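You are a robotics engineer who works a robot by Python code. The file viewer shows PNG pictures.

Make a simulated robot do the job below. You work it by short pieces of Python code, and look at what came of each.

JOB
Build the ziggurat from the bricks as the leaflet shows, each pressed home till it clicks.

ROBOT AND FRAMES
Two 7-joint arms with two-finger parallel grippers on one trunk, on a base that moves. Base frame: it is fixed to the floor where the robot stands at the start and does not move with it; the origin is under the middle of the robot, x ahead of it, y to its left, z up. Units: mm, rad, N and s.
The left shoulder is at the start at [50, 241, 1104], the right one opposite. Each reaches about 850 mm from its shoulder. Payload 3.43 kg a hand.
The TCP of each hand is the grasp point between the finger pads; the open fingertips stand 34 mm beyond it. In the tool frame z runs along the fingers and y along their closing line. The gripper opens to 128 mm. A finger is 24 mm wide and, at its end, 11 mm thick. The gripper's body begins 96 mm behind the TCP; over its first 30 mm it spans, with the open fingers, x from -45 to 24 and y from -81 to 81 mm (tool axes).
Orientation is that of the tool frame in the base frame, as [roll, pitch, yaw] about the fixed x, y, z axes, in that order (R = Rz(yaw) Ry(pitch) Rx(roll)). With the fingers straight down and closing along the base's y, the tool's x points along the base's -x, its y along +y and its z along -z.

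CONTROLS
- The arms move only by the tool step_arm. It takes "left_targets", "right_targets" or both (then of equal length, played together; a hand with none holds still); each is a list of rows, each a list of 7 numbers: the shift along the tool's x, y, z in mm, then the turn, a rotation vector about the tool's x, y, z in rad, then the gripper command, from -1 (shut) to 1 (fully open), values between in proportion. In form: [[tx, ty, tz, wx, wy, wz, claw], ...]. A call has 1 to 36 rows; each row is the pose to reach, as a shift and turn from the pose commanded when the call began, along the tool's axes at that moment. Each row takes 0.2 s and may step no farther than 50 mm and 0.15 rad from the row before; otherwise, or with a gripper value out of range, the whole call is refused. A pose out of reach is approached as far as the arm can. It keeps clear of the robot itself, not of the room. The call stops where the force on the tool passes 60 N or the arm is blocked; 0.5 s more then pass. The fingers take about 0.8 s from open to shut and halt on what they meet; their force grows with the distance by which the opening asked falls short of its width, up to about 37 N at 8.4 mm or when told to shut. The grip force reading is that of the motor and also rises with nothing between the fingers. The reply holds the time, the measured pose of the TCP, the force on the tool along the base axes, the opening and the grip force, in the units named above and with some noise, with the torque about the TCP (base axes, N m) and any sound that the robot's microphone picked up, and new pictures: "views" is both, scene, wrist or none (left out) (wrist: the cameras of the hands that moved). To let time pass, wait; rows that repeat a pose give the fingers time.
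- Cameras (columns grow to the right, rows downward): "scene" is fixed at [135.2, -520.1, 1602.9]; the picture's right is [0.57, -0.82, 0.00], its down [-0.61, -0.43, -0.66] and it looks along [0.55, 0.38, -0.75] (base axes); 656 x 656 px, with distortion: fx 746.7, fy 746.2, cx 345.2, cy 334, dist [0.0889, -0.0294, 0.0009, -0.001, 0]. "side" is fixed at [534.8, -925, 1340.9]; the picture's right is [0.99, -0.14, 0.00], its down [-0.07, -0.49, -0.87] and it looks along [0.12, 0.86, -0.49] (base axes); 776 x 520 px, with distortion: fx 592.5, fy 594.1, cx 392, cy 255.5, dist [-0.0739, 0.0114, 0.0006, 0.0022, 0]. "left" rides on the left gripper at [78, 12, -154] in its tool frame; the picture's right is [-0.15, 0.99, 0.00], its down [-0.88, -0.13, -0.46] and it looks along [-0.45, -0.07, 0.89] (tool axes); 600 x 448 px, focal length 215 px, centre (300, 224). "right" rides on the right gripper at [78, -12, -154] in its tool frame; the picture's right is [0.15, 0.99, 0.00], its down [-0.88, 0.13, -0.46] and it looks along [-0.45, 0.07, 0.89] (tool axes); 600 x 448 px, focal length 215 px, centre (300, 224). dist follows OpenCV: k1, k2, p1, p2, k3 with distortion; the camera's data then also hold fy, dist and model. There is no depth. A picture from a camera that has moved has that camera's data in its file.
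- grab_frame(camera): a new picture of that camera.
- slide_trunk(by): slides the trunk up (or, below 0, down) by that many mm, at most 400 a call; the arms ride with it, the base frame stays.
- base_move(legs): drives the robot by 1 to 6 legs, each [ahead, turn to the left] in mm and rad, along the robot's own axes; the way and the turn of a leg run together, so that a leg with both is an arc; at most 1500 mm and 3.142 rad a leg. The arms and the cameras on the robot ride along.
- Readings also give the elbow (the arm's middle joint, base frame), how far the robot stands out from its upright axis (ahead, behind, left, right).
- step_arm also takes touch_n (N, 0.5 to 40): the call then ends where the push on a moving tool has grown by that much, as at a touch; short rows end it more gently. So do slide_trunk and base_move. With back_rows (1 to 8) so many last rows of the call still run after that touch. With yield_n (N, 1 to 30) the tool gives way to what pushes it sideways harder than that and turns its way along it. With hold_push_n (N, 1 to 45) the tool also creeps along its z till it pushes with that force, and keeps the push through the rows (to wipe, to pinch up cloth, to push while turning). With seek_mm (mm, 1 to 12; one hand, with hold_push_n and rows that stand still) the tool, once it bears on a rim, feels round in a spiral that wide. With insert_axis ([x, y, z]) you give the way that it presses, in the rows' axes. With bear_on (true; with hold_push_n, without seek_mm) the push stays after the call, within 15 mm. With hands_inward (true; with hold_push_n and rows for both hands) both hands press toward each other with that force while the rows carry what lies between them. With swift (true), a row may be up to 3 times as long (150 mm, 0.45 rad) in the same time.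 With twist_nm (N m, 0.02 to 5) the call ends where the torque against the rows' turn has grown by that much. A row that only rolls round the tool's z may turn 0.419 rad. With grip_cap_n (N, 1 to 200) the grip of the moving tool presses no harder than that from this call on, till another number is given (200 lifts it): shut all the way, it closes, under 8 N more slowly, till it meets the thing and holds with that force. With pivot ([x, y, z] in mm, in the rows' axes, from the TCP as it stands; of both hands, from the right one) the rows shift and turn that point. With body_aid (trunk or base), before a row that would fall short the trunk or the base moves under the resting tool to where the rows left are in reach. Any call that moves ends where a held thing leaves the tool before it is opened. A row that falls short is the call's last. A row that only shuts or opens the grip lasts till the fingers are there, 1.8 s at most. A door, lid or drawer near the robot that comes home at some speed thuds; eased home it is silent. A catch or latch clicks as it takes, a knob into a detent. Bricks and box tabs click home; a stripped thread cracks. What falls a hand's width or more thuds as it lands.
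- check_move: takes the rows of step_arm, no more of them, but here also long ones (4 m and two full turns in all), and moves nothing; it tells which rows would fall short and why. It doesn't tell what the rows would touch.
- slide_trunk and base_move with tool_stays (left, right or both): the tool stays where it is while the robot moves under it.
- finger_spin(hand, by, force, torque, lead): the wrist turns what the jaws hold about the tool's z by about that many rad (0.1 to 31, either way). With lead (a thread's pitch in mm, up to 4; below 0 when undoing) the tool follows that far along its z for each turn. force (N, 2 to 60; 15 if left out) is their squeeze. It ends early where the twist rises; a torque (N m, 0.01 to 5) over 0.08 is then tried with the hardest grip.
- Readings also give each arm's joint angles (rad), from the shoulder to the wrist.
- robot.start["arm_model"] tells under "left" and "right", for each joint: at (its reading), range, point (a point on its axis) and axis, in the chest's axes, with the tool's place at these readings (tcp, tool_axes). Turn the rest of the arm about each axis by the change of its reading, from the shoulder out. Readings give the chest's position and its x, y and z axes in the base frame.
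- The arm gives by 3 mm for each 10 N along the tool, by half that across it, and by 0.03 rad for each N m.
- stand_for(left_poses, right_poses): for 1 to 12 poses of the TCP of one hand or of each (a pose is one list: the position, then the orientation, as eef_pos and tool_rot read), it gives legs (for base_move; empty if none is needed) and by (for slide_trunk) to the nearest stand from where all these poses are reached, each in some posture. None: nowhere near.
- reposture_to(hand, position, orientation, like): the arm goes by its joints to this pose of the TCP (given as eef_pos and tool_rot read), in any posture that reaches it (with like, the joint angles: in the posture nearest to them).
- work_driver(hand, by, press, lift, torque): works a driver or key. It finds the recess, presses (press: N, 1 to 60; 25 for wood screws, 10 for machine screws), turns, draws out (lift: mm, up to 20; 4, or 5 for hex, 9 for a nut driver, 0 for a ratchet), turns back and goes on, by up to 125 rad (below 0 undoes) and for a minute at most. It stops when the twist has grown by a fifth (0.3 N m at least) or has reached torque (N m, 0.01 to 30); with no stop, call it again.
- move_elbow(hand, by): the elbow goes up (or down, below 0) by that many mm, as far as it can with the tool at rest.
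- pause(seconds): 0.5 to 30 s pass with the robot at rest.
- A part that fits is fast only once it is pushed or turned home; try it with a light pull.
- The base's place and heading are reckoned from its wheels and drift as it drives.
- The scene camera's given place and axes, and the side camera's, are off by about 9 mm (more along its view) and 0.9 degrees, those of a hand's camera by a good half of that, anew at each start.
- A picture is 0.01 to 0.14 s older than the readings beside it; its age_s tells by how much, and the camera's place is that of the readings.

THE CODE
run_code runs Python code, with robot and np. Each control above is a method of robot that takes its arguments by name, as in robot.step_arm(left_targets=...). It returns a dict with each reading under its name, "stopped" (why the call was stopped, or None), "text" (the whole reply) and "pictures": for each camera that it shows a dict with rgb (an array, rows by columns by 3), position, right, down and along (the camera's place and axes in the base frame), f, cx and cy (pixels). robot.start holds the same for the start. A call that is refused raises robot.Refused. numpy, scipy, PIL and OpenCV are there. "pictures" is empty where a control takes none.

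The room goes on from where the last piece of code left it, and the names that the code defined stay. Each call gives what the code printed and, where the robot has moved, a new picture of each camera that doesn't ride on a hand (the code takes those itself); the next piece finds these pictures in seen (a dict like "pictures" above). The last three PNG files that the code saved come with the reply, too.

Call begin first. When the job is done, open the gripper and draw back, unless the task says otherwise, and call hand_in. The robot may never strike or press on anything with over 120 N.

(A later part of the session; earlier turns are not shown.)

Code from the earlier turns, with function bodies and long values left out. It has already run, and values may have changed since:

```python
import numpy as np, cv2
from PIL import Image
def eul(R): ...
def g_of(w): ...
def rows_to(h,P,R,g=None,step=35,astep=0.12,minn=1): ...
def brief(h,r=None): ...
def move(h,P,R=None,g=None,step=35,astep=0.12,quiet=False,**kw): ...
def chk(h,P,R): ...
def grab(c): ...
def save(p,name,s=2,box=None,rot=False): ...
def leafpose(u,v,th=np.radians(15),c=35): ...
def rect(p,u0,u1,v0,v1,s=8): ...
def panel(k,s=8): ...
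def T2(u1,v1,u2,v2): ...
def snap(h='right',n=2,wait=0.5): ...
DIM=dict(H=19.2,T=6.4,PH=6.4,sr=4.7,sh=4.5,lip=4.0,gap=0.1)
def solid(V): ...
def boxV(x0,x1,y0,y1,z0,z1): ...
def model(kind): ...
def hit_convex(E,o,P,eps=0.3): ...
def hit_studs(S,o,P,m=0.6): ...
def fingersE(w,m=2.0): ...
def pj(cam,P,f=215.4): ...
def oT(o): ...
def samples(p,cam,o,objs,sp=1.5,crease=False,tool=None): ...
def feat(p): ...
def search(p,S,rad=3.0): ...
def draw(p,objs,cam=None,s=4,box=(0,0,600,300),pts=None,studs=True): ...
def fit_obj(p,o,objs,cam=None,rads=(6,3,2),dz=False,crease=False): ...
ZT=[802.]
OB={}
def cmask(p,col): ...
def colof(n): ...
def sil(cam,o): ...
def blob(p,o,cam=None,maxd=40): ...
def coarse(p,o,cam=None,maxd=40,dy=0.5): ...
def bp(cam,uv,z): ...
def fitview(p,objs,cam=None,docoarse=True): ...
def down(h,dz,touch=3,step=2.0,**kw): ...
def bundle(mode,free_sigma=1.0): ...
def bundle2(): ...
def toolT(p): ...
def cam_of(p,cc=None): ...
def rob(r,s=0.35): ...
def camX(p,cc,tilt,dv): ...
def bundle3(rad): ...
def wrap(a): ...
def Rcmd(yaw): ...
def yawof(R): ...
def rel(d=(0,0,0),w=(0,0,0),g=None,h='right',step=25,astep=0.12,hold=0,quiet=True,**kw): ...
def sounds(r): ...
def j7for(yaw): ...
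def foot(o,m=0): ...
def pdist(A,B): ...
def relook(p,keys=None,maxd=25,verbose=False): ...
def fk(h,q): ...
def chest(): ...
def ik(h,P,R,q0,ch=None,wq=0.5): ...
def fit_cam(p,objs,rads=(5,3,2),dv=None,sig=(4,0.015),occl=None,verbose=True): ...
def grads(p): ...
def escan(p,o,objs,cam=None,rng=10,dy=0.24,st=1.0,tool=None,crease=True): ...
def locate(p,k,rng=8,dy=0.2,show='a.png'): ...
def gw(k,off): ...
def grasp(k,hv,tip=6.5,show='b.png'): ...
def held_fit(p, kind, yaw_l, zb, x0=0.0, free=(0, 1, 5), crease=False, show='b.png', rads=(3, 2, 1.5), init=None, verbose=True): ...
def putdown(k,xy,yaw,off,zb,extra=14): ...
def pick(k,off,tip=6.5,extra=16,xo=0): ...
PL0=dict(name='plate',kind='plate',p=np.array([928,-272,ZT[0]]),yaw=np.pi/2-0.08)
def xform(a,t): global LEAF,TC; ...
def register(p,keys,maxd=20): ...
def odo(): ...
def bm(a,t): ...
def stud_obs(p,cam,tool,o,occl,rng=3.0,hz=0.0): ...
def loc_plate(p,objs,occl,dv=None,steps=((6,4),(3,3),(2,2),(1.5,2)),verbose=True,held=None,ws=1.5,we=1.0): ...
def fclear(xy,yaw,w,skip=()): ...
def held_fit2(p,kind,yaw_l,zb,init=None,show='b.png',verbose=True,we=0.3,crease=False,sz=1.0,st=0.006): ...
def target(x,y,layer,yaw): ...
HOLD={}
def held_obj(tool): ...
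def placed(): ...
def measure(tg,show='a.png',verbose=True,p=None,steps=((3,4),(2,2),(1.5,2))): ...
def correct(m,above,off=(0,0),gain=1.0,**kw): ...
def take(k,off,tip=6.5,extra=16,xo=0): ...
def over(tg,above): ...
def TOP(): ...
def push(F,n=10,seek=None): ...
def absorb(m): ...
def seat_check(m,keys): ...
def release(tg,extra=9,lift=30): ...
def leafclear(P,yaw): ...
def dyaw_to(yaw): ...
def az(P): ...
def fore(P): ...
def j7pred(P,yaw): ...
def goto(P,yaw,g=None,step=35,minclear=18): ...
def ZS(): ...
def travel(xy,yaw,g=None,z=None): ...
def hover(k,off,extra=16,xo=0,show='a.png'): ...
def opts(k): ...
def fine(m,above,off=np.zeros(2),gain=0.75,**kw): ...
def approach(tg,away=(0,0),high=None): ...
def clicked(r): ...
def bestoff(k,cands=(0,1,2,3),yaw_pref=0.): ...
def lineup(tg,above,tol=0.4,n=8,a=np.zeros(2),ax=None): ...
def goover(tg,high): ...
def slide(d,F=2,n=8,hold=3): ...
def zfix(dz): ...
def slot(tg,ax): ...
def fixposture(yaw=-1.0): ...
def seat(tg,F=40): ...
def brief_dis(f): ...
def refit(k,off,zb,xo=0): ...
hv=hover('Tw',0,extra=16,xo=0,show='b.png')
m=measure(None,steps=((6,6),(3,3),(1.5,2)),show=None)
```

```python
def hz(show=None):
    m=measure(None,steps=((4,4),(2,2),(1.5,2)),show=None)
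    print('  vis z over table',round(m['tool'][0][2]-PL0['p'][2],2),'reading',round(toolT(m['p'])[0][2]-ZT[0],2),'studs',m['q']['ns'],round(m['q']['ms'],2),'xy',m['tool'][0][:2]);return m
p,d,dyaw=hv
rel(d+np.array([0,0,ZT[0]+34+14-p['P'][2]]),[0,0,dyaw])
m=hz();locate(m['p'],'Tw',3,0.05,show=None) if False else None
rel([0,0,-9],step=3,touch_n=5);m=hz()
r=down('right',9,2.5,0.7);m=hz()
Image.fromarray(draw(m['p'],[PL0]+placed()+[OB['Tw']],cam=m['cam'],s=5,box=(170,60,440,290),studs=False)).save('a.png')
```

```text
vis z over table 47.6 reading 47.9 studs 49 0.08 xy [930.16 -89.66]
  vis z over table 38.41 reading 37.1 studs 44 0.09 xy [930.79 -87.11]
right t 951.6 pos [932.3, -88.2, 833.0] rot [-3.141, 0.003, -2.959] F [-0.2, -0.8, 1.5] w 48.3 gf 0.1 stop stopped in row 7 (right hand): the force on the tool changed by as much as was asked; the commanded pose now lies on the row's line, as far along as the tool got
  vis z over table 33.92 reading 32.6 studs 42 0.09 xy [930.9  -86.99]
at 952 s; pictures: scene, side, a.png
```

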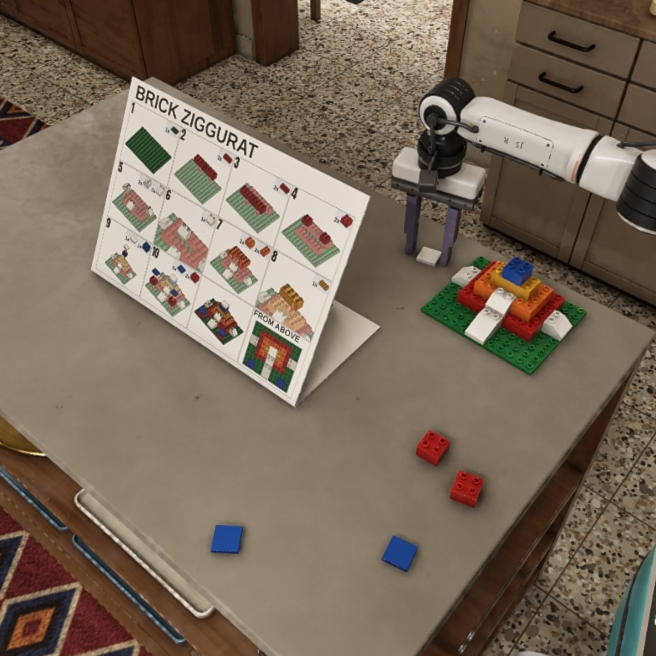

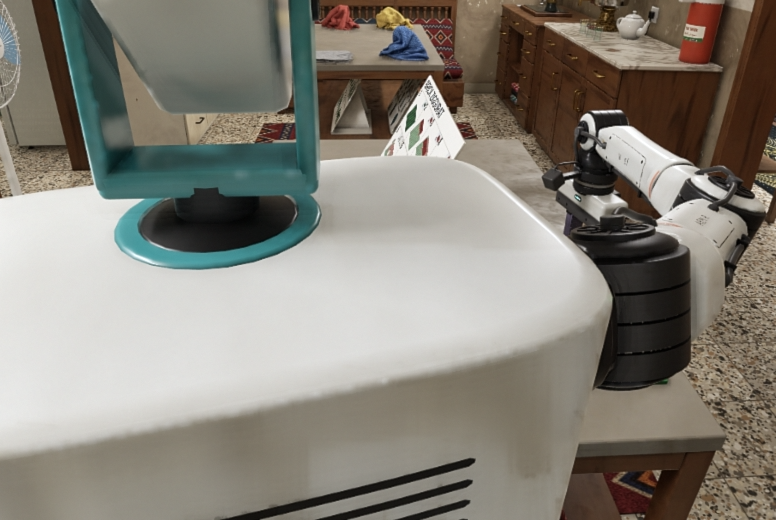

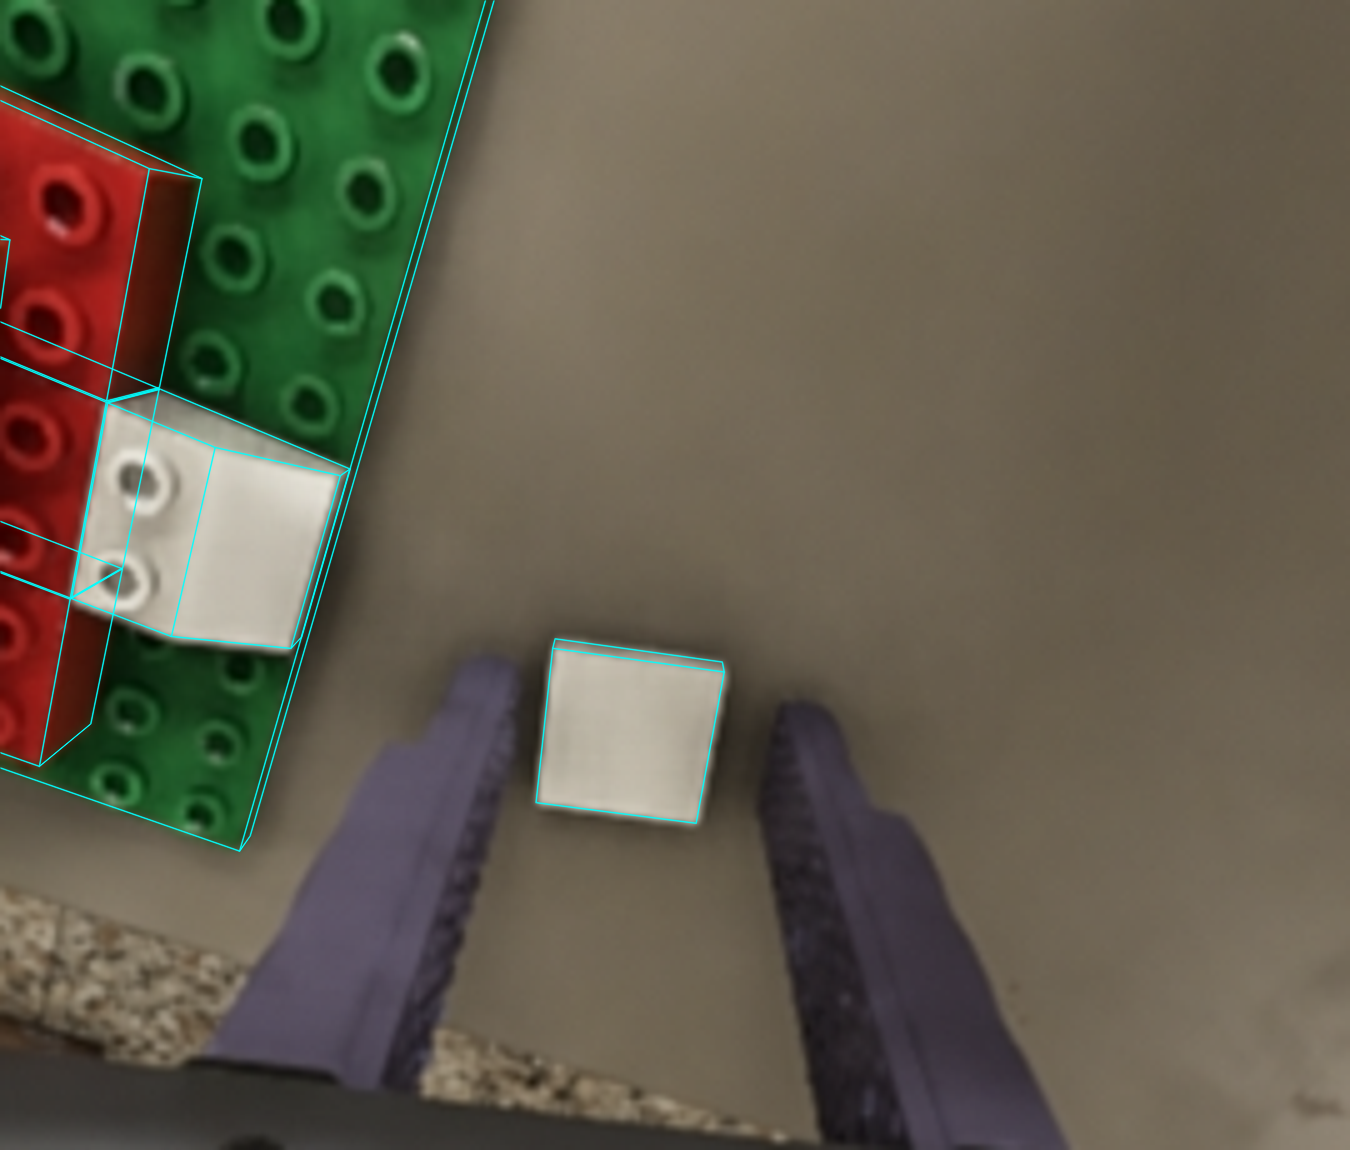

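```python
def setz(m,h,xy=None):
    for i in range(5):
        e=h-(m['tool'][0][2]-PL0['p'][2])
        if abs(e)<0.5: break
        d=np.r_[(xy-m['tool'][0][:2]) if (xy is not None and i==0) else [0,0],e]
        rel(d,hold=1);m=hz()
    return m
m=setz(m,35.5,xy=OB['Tw']['p'][:2]+np.array([0.5,0.5]))
```

```text
vis z over table 35.9 reading 35.8 studs 44 0.09 xy [929.92 -89.01]
at 953 s; pictures: scene, side
```

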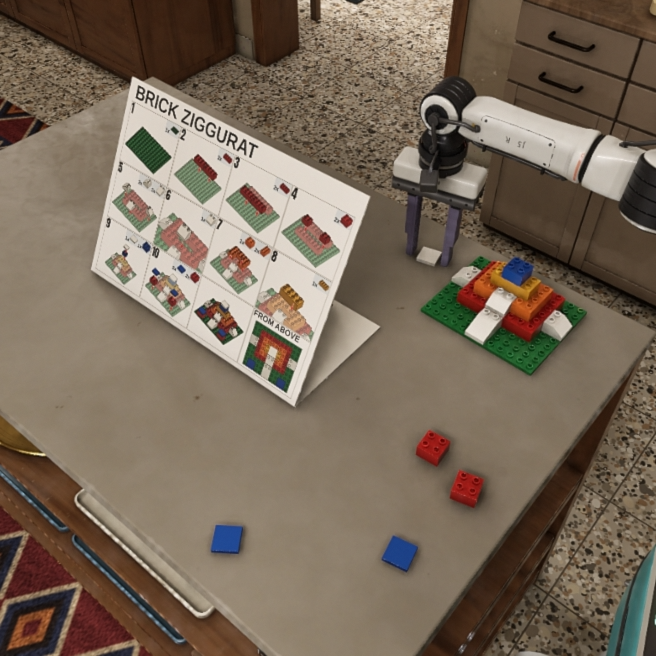

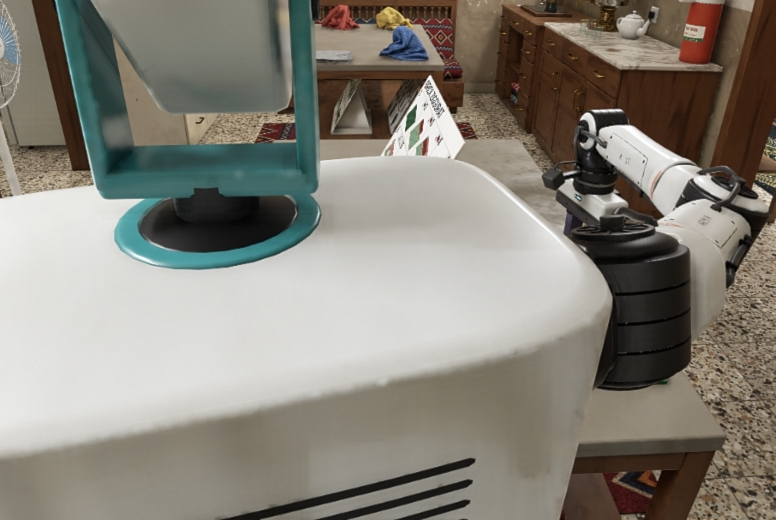

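```python
rel(g=-1,hold=3);brief('right')
m=hz();zb=-(m['tool'][0][2]-PL0['p'][2]);pT0=m['p']
OB['Tw']['held']=True
rel([0,0,12],step=6);brief('right');rel([0,0,30])
p=snap(n=3);pT1=p
HOLD.clear();HOLD.update(k='Tw',kind='t',yl=0,off=0,zb=zb,w=32)
for T in (5.6,6.4):
    DIM['T']=T
    x=held_fit2(p,'t',0,zb,init=np.array([0,0.5,zb,0,0,0.01]),sz=0.2,st=0.004)
HOLD['x']=x
```

```text
right t 954.5 pos [930.9, -90.1, 836.2] rot [3.14, 0.003, -2.959] F [-0.4, 0.9, -0.5] w 31.1 gf 37.3 stop None
  vis z over table 35.93 reading 35.8 studs 44 0.08 xy [929.9  -88.95]
right t 955.9 pos [931.0, -89.6, 848.0] rot [3.14, 0.003, -2.959] F [-0.3, -0.2, -0.2] w 31.1 gf 36.4 stop None
  held xyz [ -0.09   0.85 -35.93] rot [ 0.01 -0.06  9.7 ] bias 0.2 edges 64 0.11 studs 0 
  held xyz [ -0.28   0.78 -35.93] rot [ 0.02 -0.02  9.57] bias 0.08 edges 67 0.09 studs 0
at 957 s; pictures: scene, side, b.png
```

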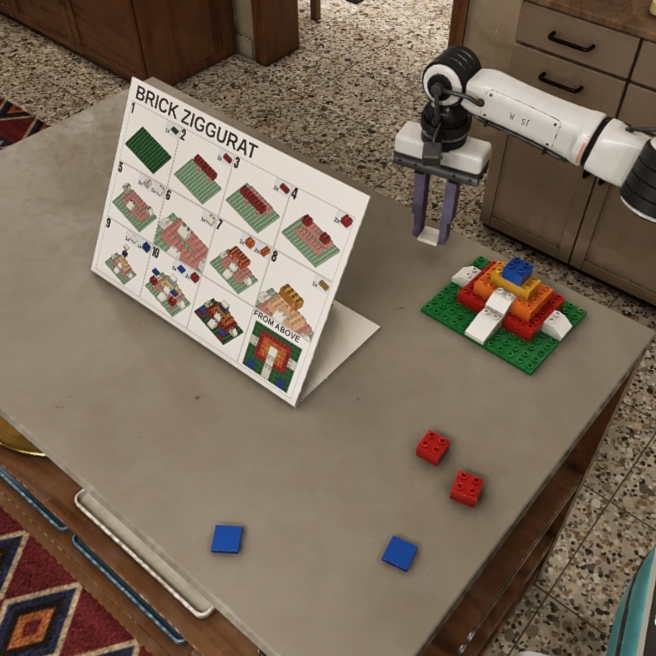

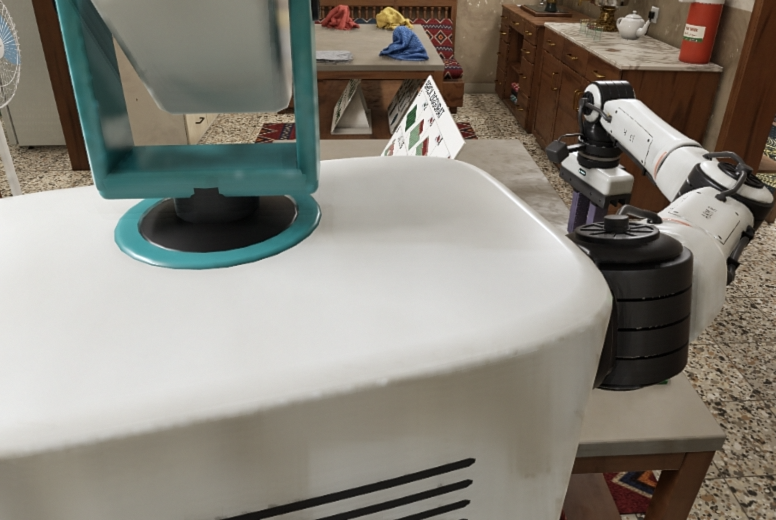

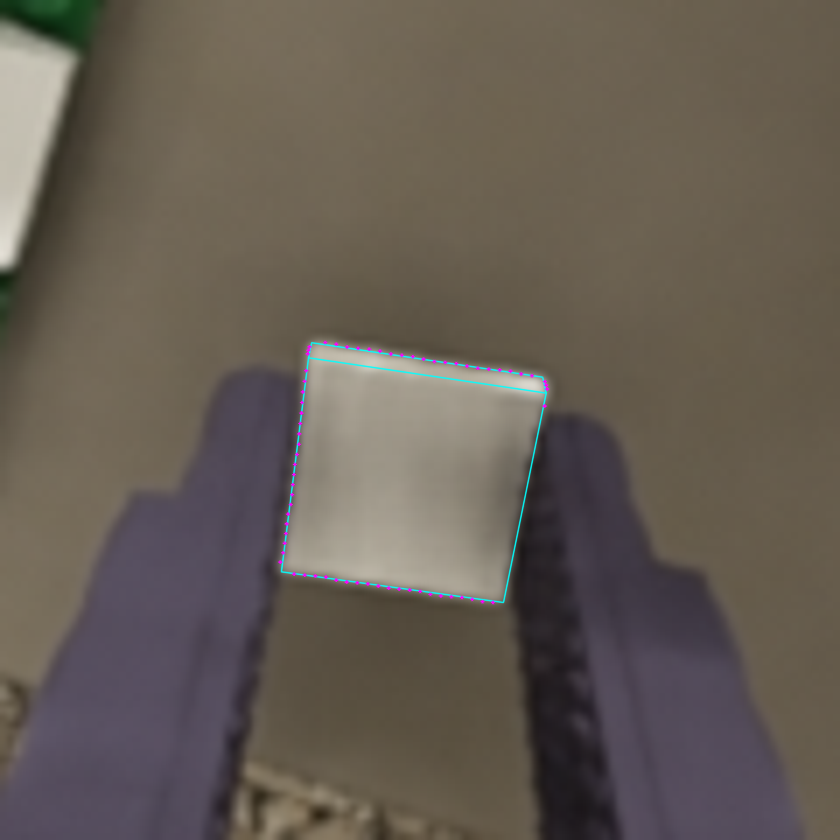

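```python
TG=target(0,16,4,np.pi/2);print(TG,ZS())
m=approach(TG);m=measure(TG)
```

```text
(array([ 908.95, -246.46,  884.1 ]), np.float64(-0.05845455114854459)) 950.6
  err [  0.59   2.63 -29.33] rot [ 0.67 -4.25 -3.61] | dv [1.05 0.53 0.46] [0.76 3.62 0.18] studs 62 0.1 F [-0.44, -0.23, -0.26]
  err [ -0.49  -0.14 -13.8 ] rot [ 0.52 -4.31  5.08] | dv [1.92 0.09 0.53] [-0.23  3.77  1.48] studs 58 0.09 F [0.26, -0.09, -0.02]
  err [-1.08 -2.13 -7.7 ] rot [-0.77 -2.36  4.9 ] | dv [ 1.74 -0.26 -0.17] [1.05 1.81 1.66] studs 57 0.1 F [0.18, 0.12, 0.74]
  err [-1.68  0.04 -6.65] rot [ 0.4  -3.27  5.17] | dv [ 2.18  0.11 -0.22] [-0.11  2.73  1.4 ] studs 57 0.09 F [-0.21, 0.37, -0.25]
  err [-0.15 -0.32 -6.89] rot [ 1.82 -2.78  5.2 ] | dv [ 0.43 -0.18 -0.08] [-1.54  2.24  1.36] studs 57 0.08 F [0.21, -0.07, 0.36]
  err [-0.17 -0.35 -6.88] rot [ 2.19 -2.16  4.9 ] | dv [ 0.32 -0.14 -0.09] [-1.91  1.61  1.66] studs 57 0.08 F [0.07, -0.19, -0.09]
at 965 s; pictures: scene, side, a.png
```

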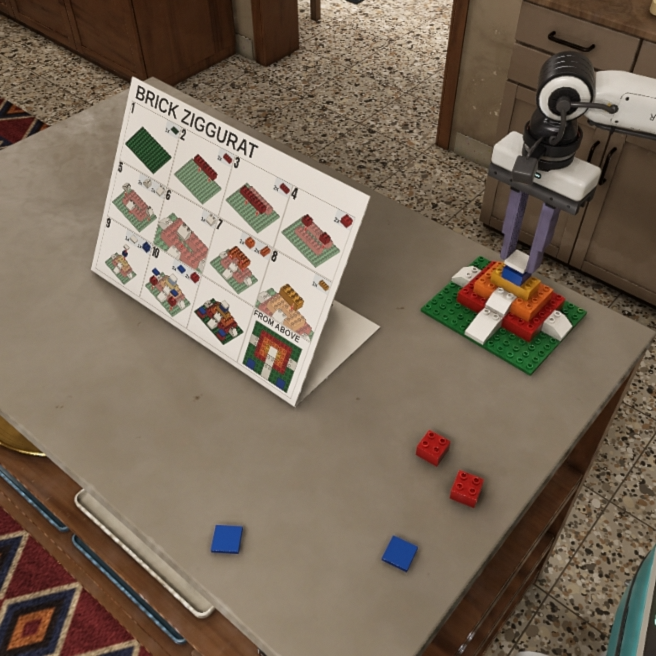

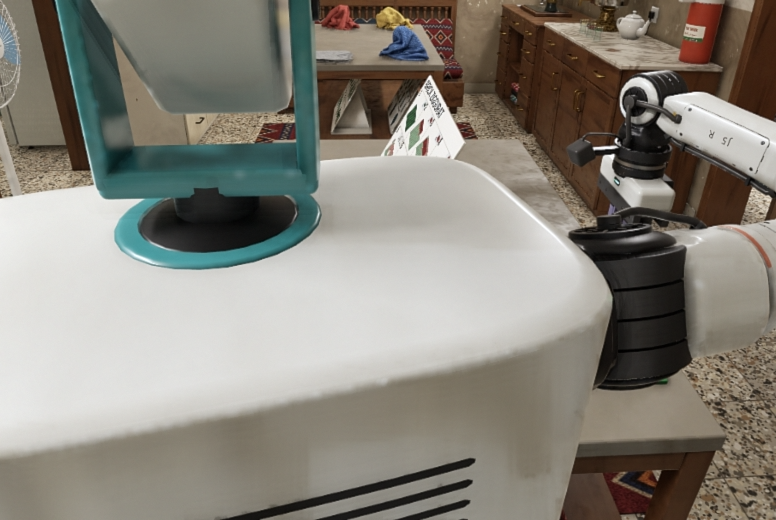

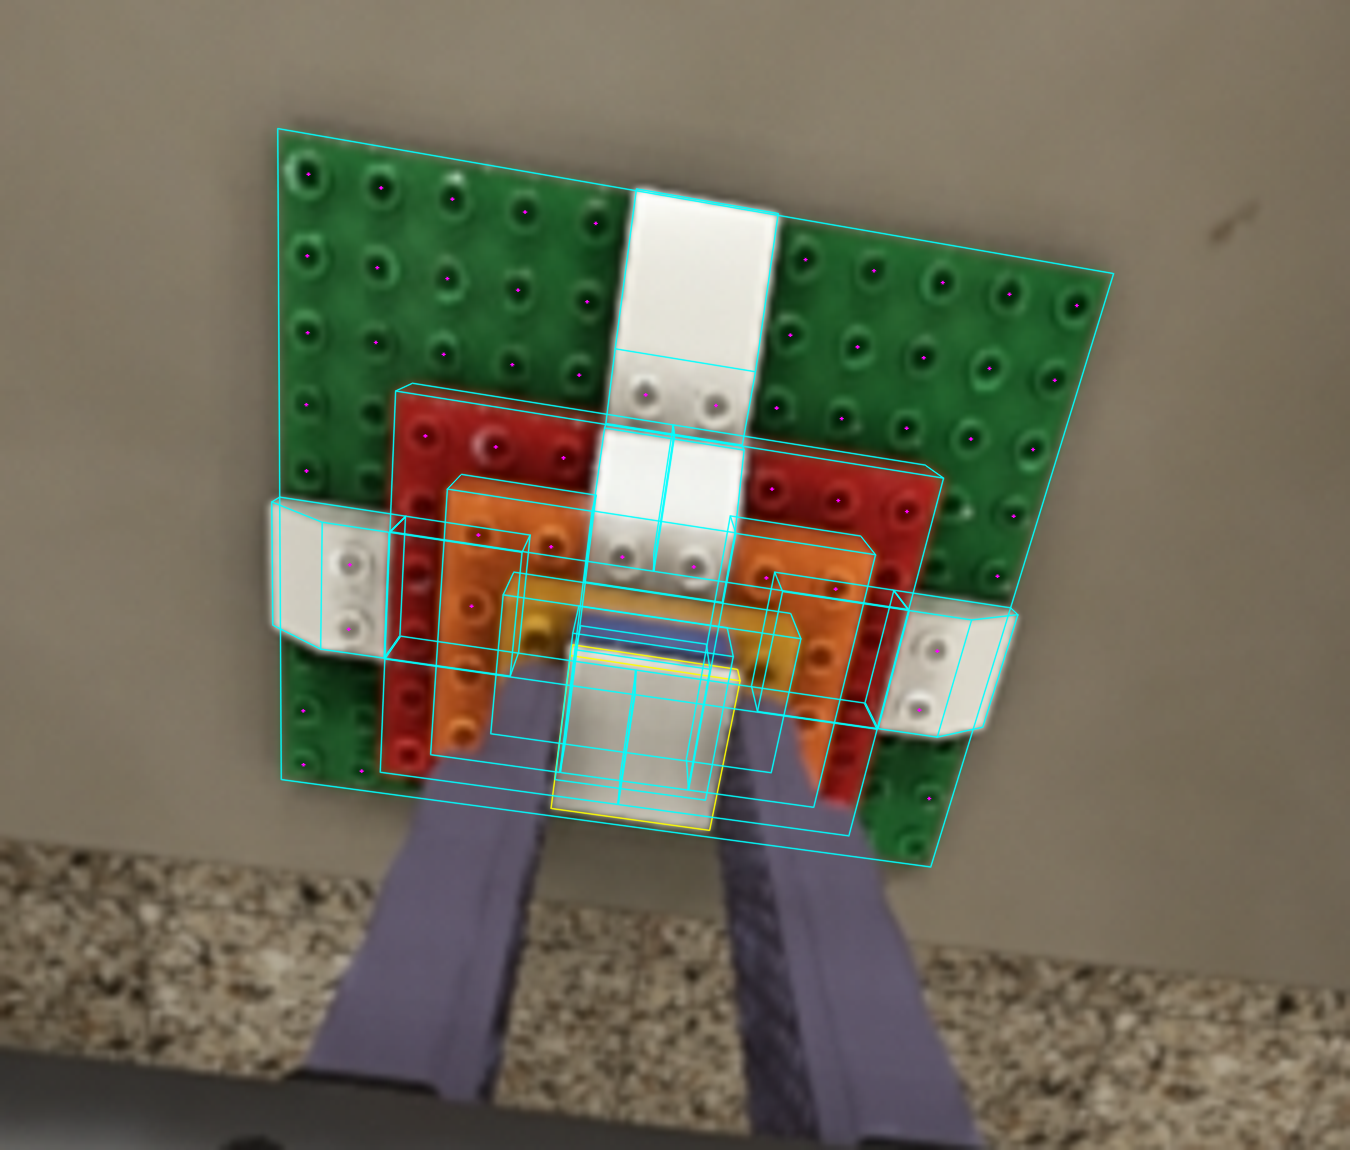

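```python
r=push(5,9);m=measure(TG);print(clicked(r))
```

```text
right t 967.2 pos [908.4, -248.4, 922.2] rot [3.138, 0.001, 3.07] F [1.4, 1.0, 5.5] w 30.7 gf 37.0 stop None
  err [-0.53 -0.44 -2.48] rot [-2.09  1.22  3.41] | dv [1.26 1.5  0.31] [-0.49  0.44  0.15] studs 57 0.08 F [1.49, 0.15, 4.61]
False
at 968 s; pictures: scene, side, a.png
```

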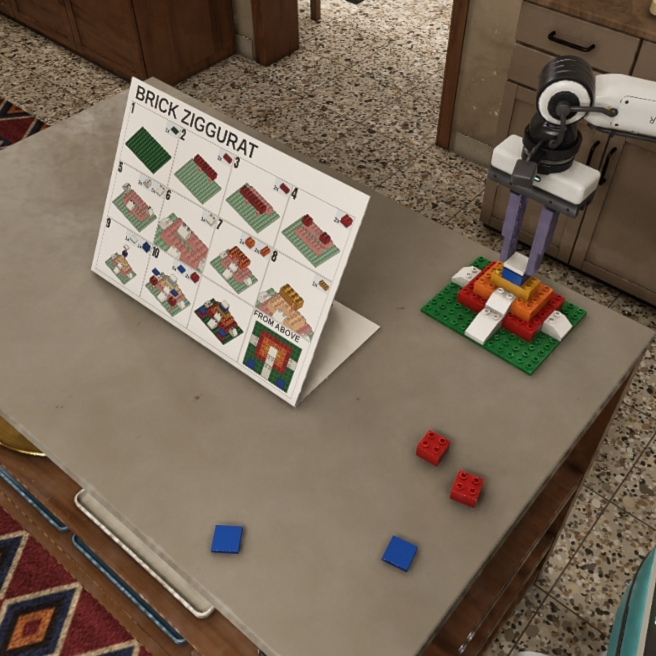

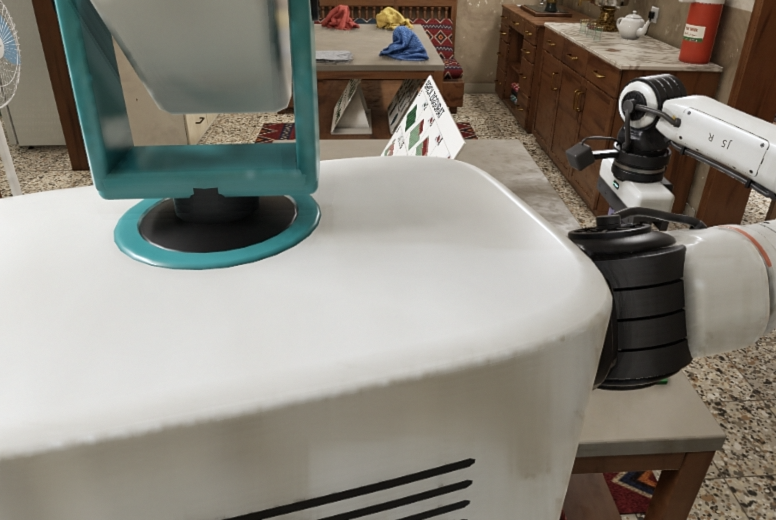

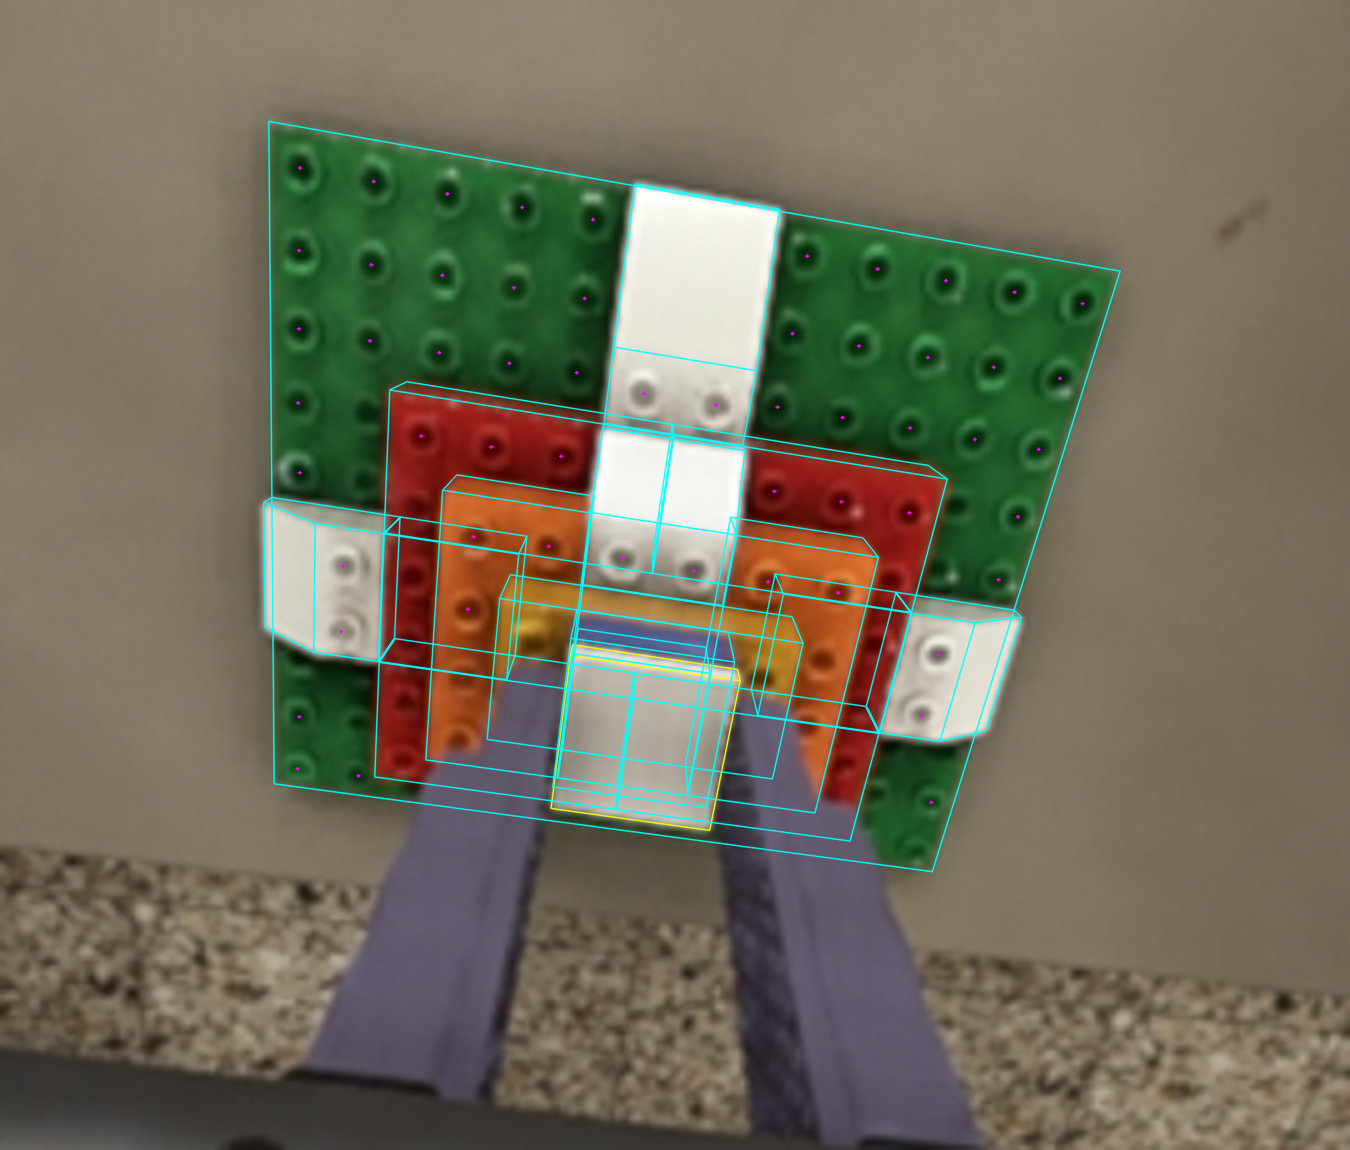

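```python
r=push(22,12);m=measure(TG);print(clicked(r))
```

```text
right t 970.3 pos [907.1, -247.2, 918.5] rot [3.136, 0.003, 3.066] F [0.9, -4.0, 22.2] w 30.7 gf 37.0 stop None
  >> heard: click
  err [-0.69 -0.21  1.04] rot [-5.65  1.15  6.49] | dv [ 2.72 -0.16  0.48] [1.08 0.65 1.07] studs 57 0.09 F [1.57, -3.48, 22.75]
True
at 971 s; pictures: scene, side, a.png
```

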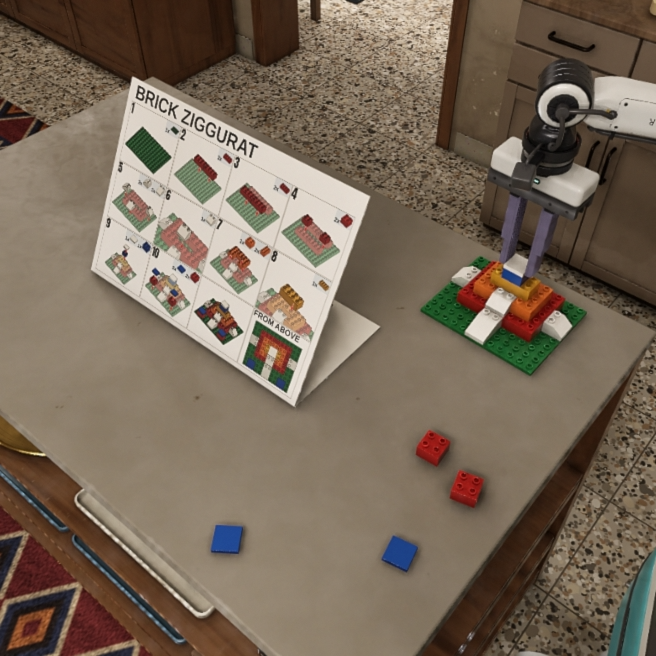

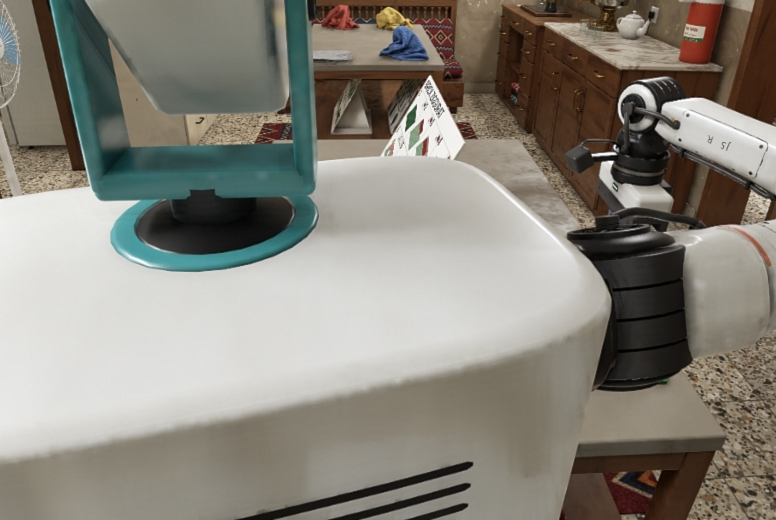

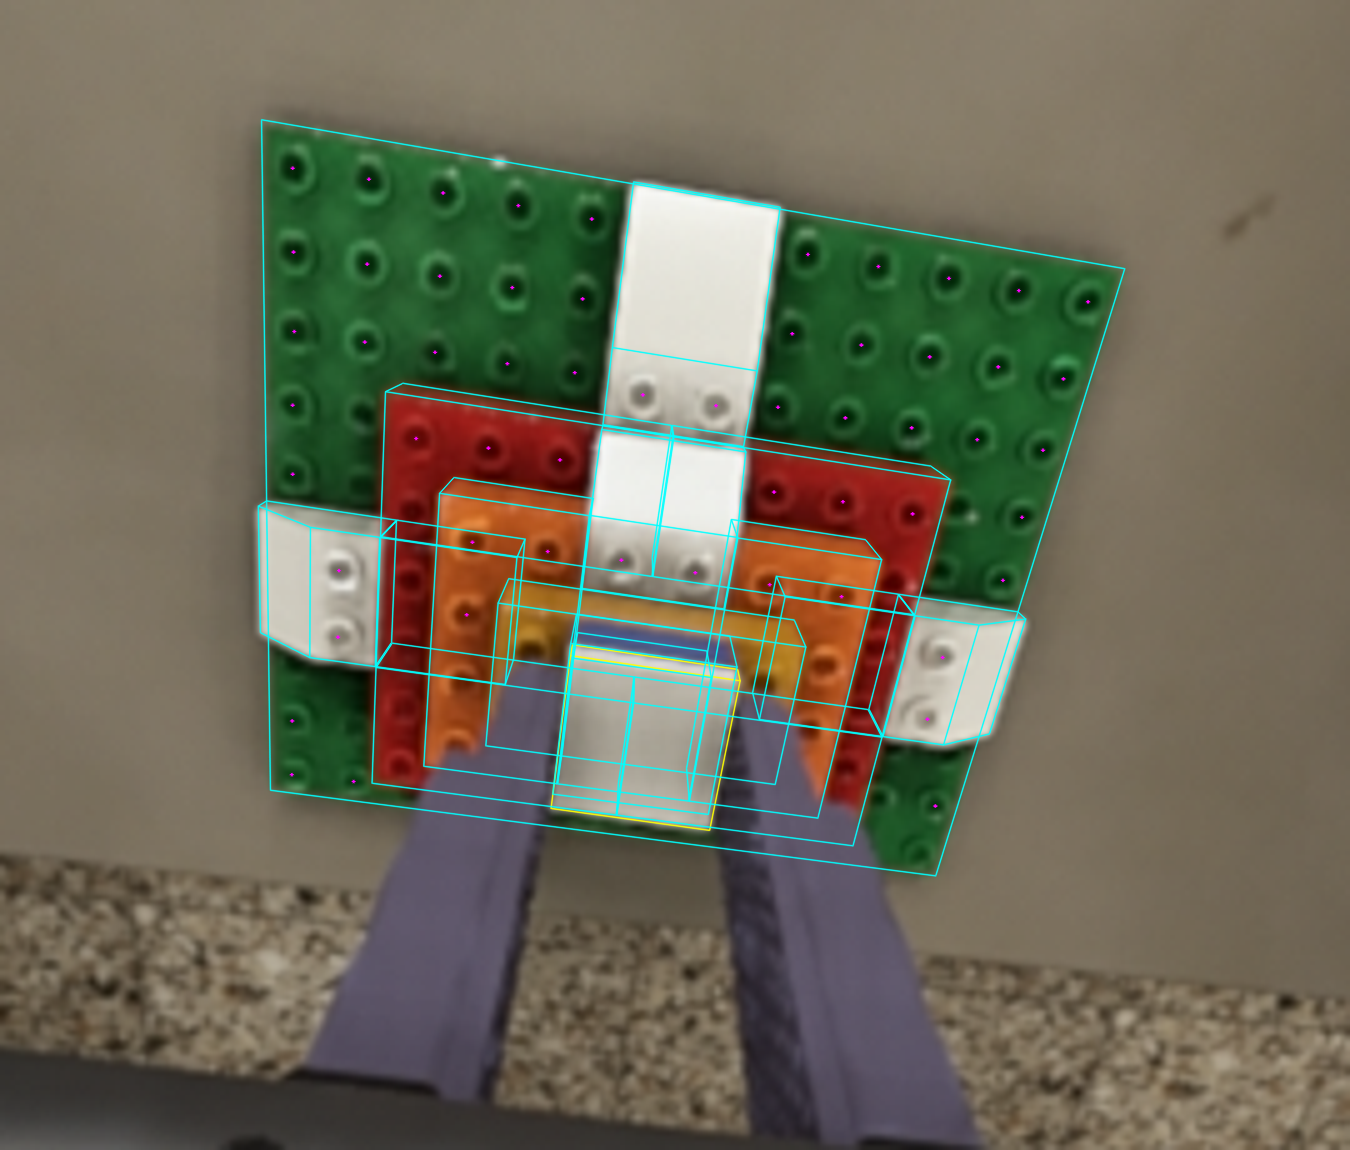

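```python
try:
    m=release(TG)
except Exception as e:
    import traceback;traceback.print_exc()
print(ZS(),OB['Tw'],HOLD);opts('R2a');opts('R2c')
```

```text
right t 972.6 pos [907.2, -247.0, 918.6] rot [3.141, 0.002, 3.069] F [-0.2, 0.4, 2.1] w 30.7 gf 37.3 stop None
  seat Tw no studs seen
  plate dv [ 1.6   0.56 -0.16] [ 1.18  3.69 -0.18]
957.0 {'name': 'Tw', 'kind': 't', 'p': array([ 907.35, -247.02,  884.1 ]), 'yaw': np.float64(-0.05827769944990014), 'held': False, 'placed': True} {}
R2a off 0 yaw 0.06 fing 8.8 leaf 105.0 123.0 j7 -0.23 reach 323
R2a off 1 yaw 1.63 fing 33.8 leaf 125.0 140.0 j7 -1.8 reach 323
R2a off 2 yaw -3.09 fing 8.8 leaf 105.0 120.0 j7 2.91 reach 323
R2a off 3 yaw -1.51 fing 33.8 leaf 76.0 118.0 j7 1.34 reach 323
R2c off 0 yaw 0.23 fing 9.7 leaf 172.0 193.0 j7 -0.15 reach 272
R2c off 1 yaw 1.8 fing 29.3 leaf 190.0 206.0 j7 -1.72 reach 272
R2c off 2 yaw -2.92 fing 9.7 leaf 169.0 186.0 j7 2.99 reach 272
R2c off 3 yaw -1.34 fing 29.3 leaf 151.0 188.0 j7 1.42 reach 272
at 976 s; pictures: scene, side, a.png
```

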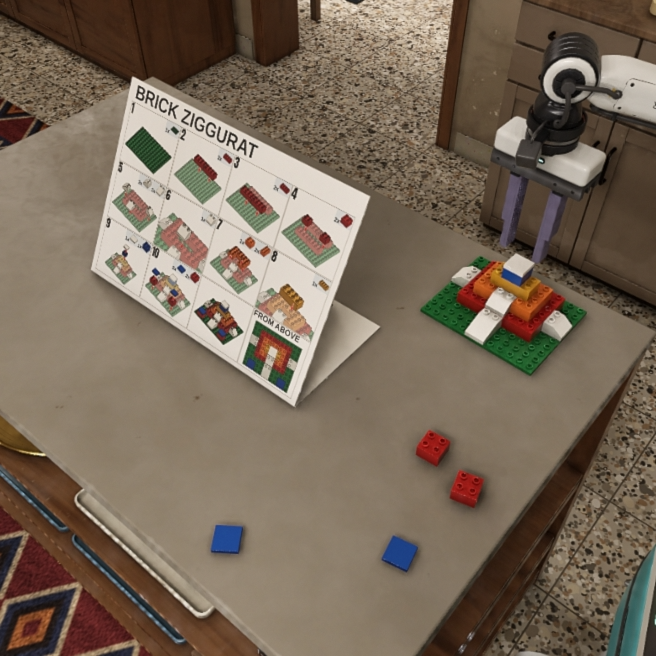

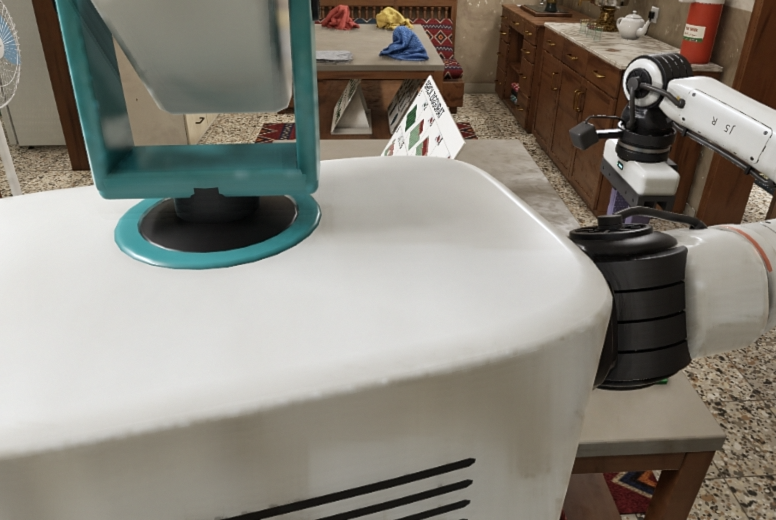

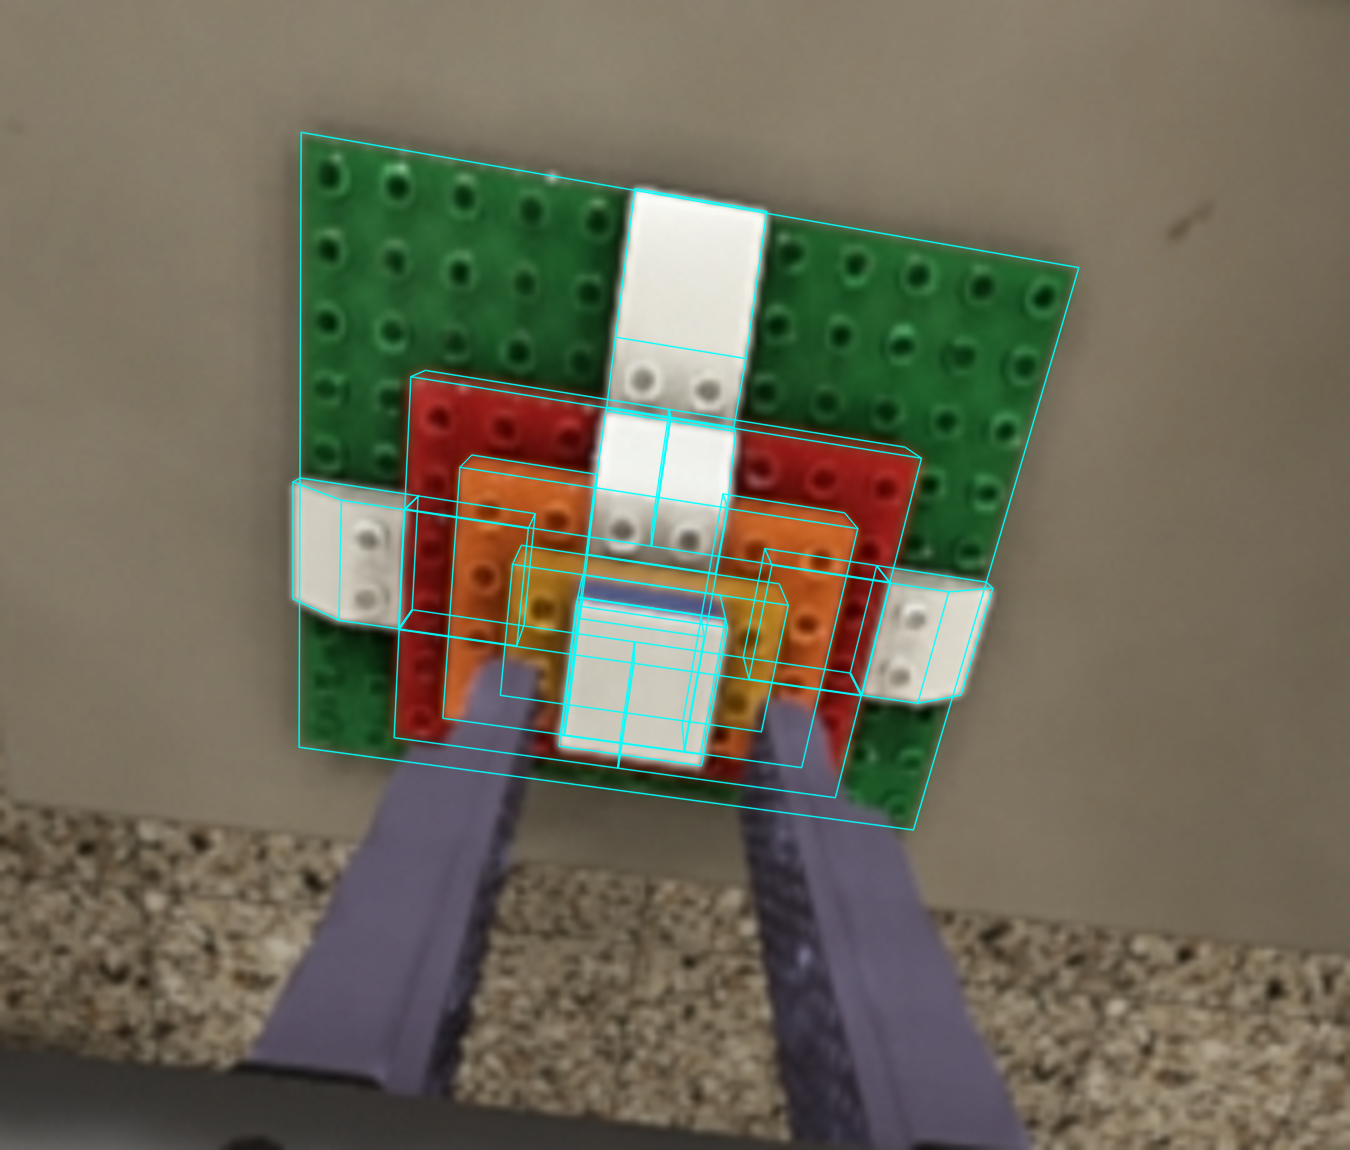

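```python
take('R2a',3*np.pi/2,tip=9.5,xo=0);print(HOLD)
```

```text
R2a at [ 617.19 -294.05] yaw 0.061 moved 3.1 score 0.23 inl 0.95 bias -0.34
R2a at [ 616.86 -295.09] yaw 0.053 moved 1.1 score 0.21 inl 0.99 bias -0.48
R2a at [ 617.12 -295.12] yaw 0.052 moved 0.3 score 0.22 inl 1.0 bias -0.46
  finger clearance 33.1
right t 985.8 pos [617.6, -293.1, 844.4] rot [-3.141, -0.004, 1.608] F [-0.1, 0.0, -0.2] w 30.3 gf 37.1 stop None
  held xyz [  1.35   0.41 -43.38] rot [ 0.65 -4.48  3.73] bias -0.52 edges 79 0.24 studs 4 0.94
  zb -44.0 w 30.3
{'k': 'R2a', 'kind': 'b2', 'yl': -4.71238898038469, 'off': 4.71238898038469, 'zb': np.float64(-44.0), 'w': 32, 'x': array([  1.35,   0.41, -43.38,   0.  ,  -0.  ,   0.  ])}
at 988 s; pictures: scene, side, a.png, b.png
```

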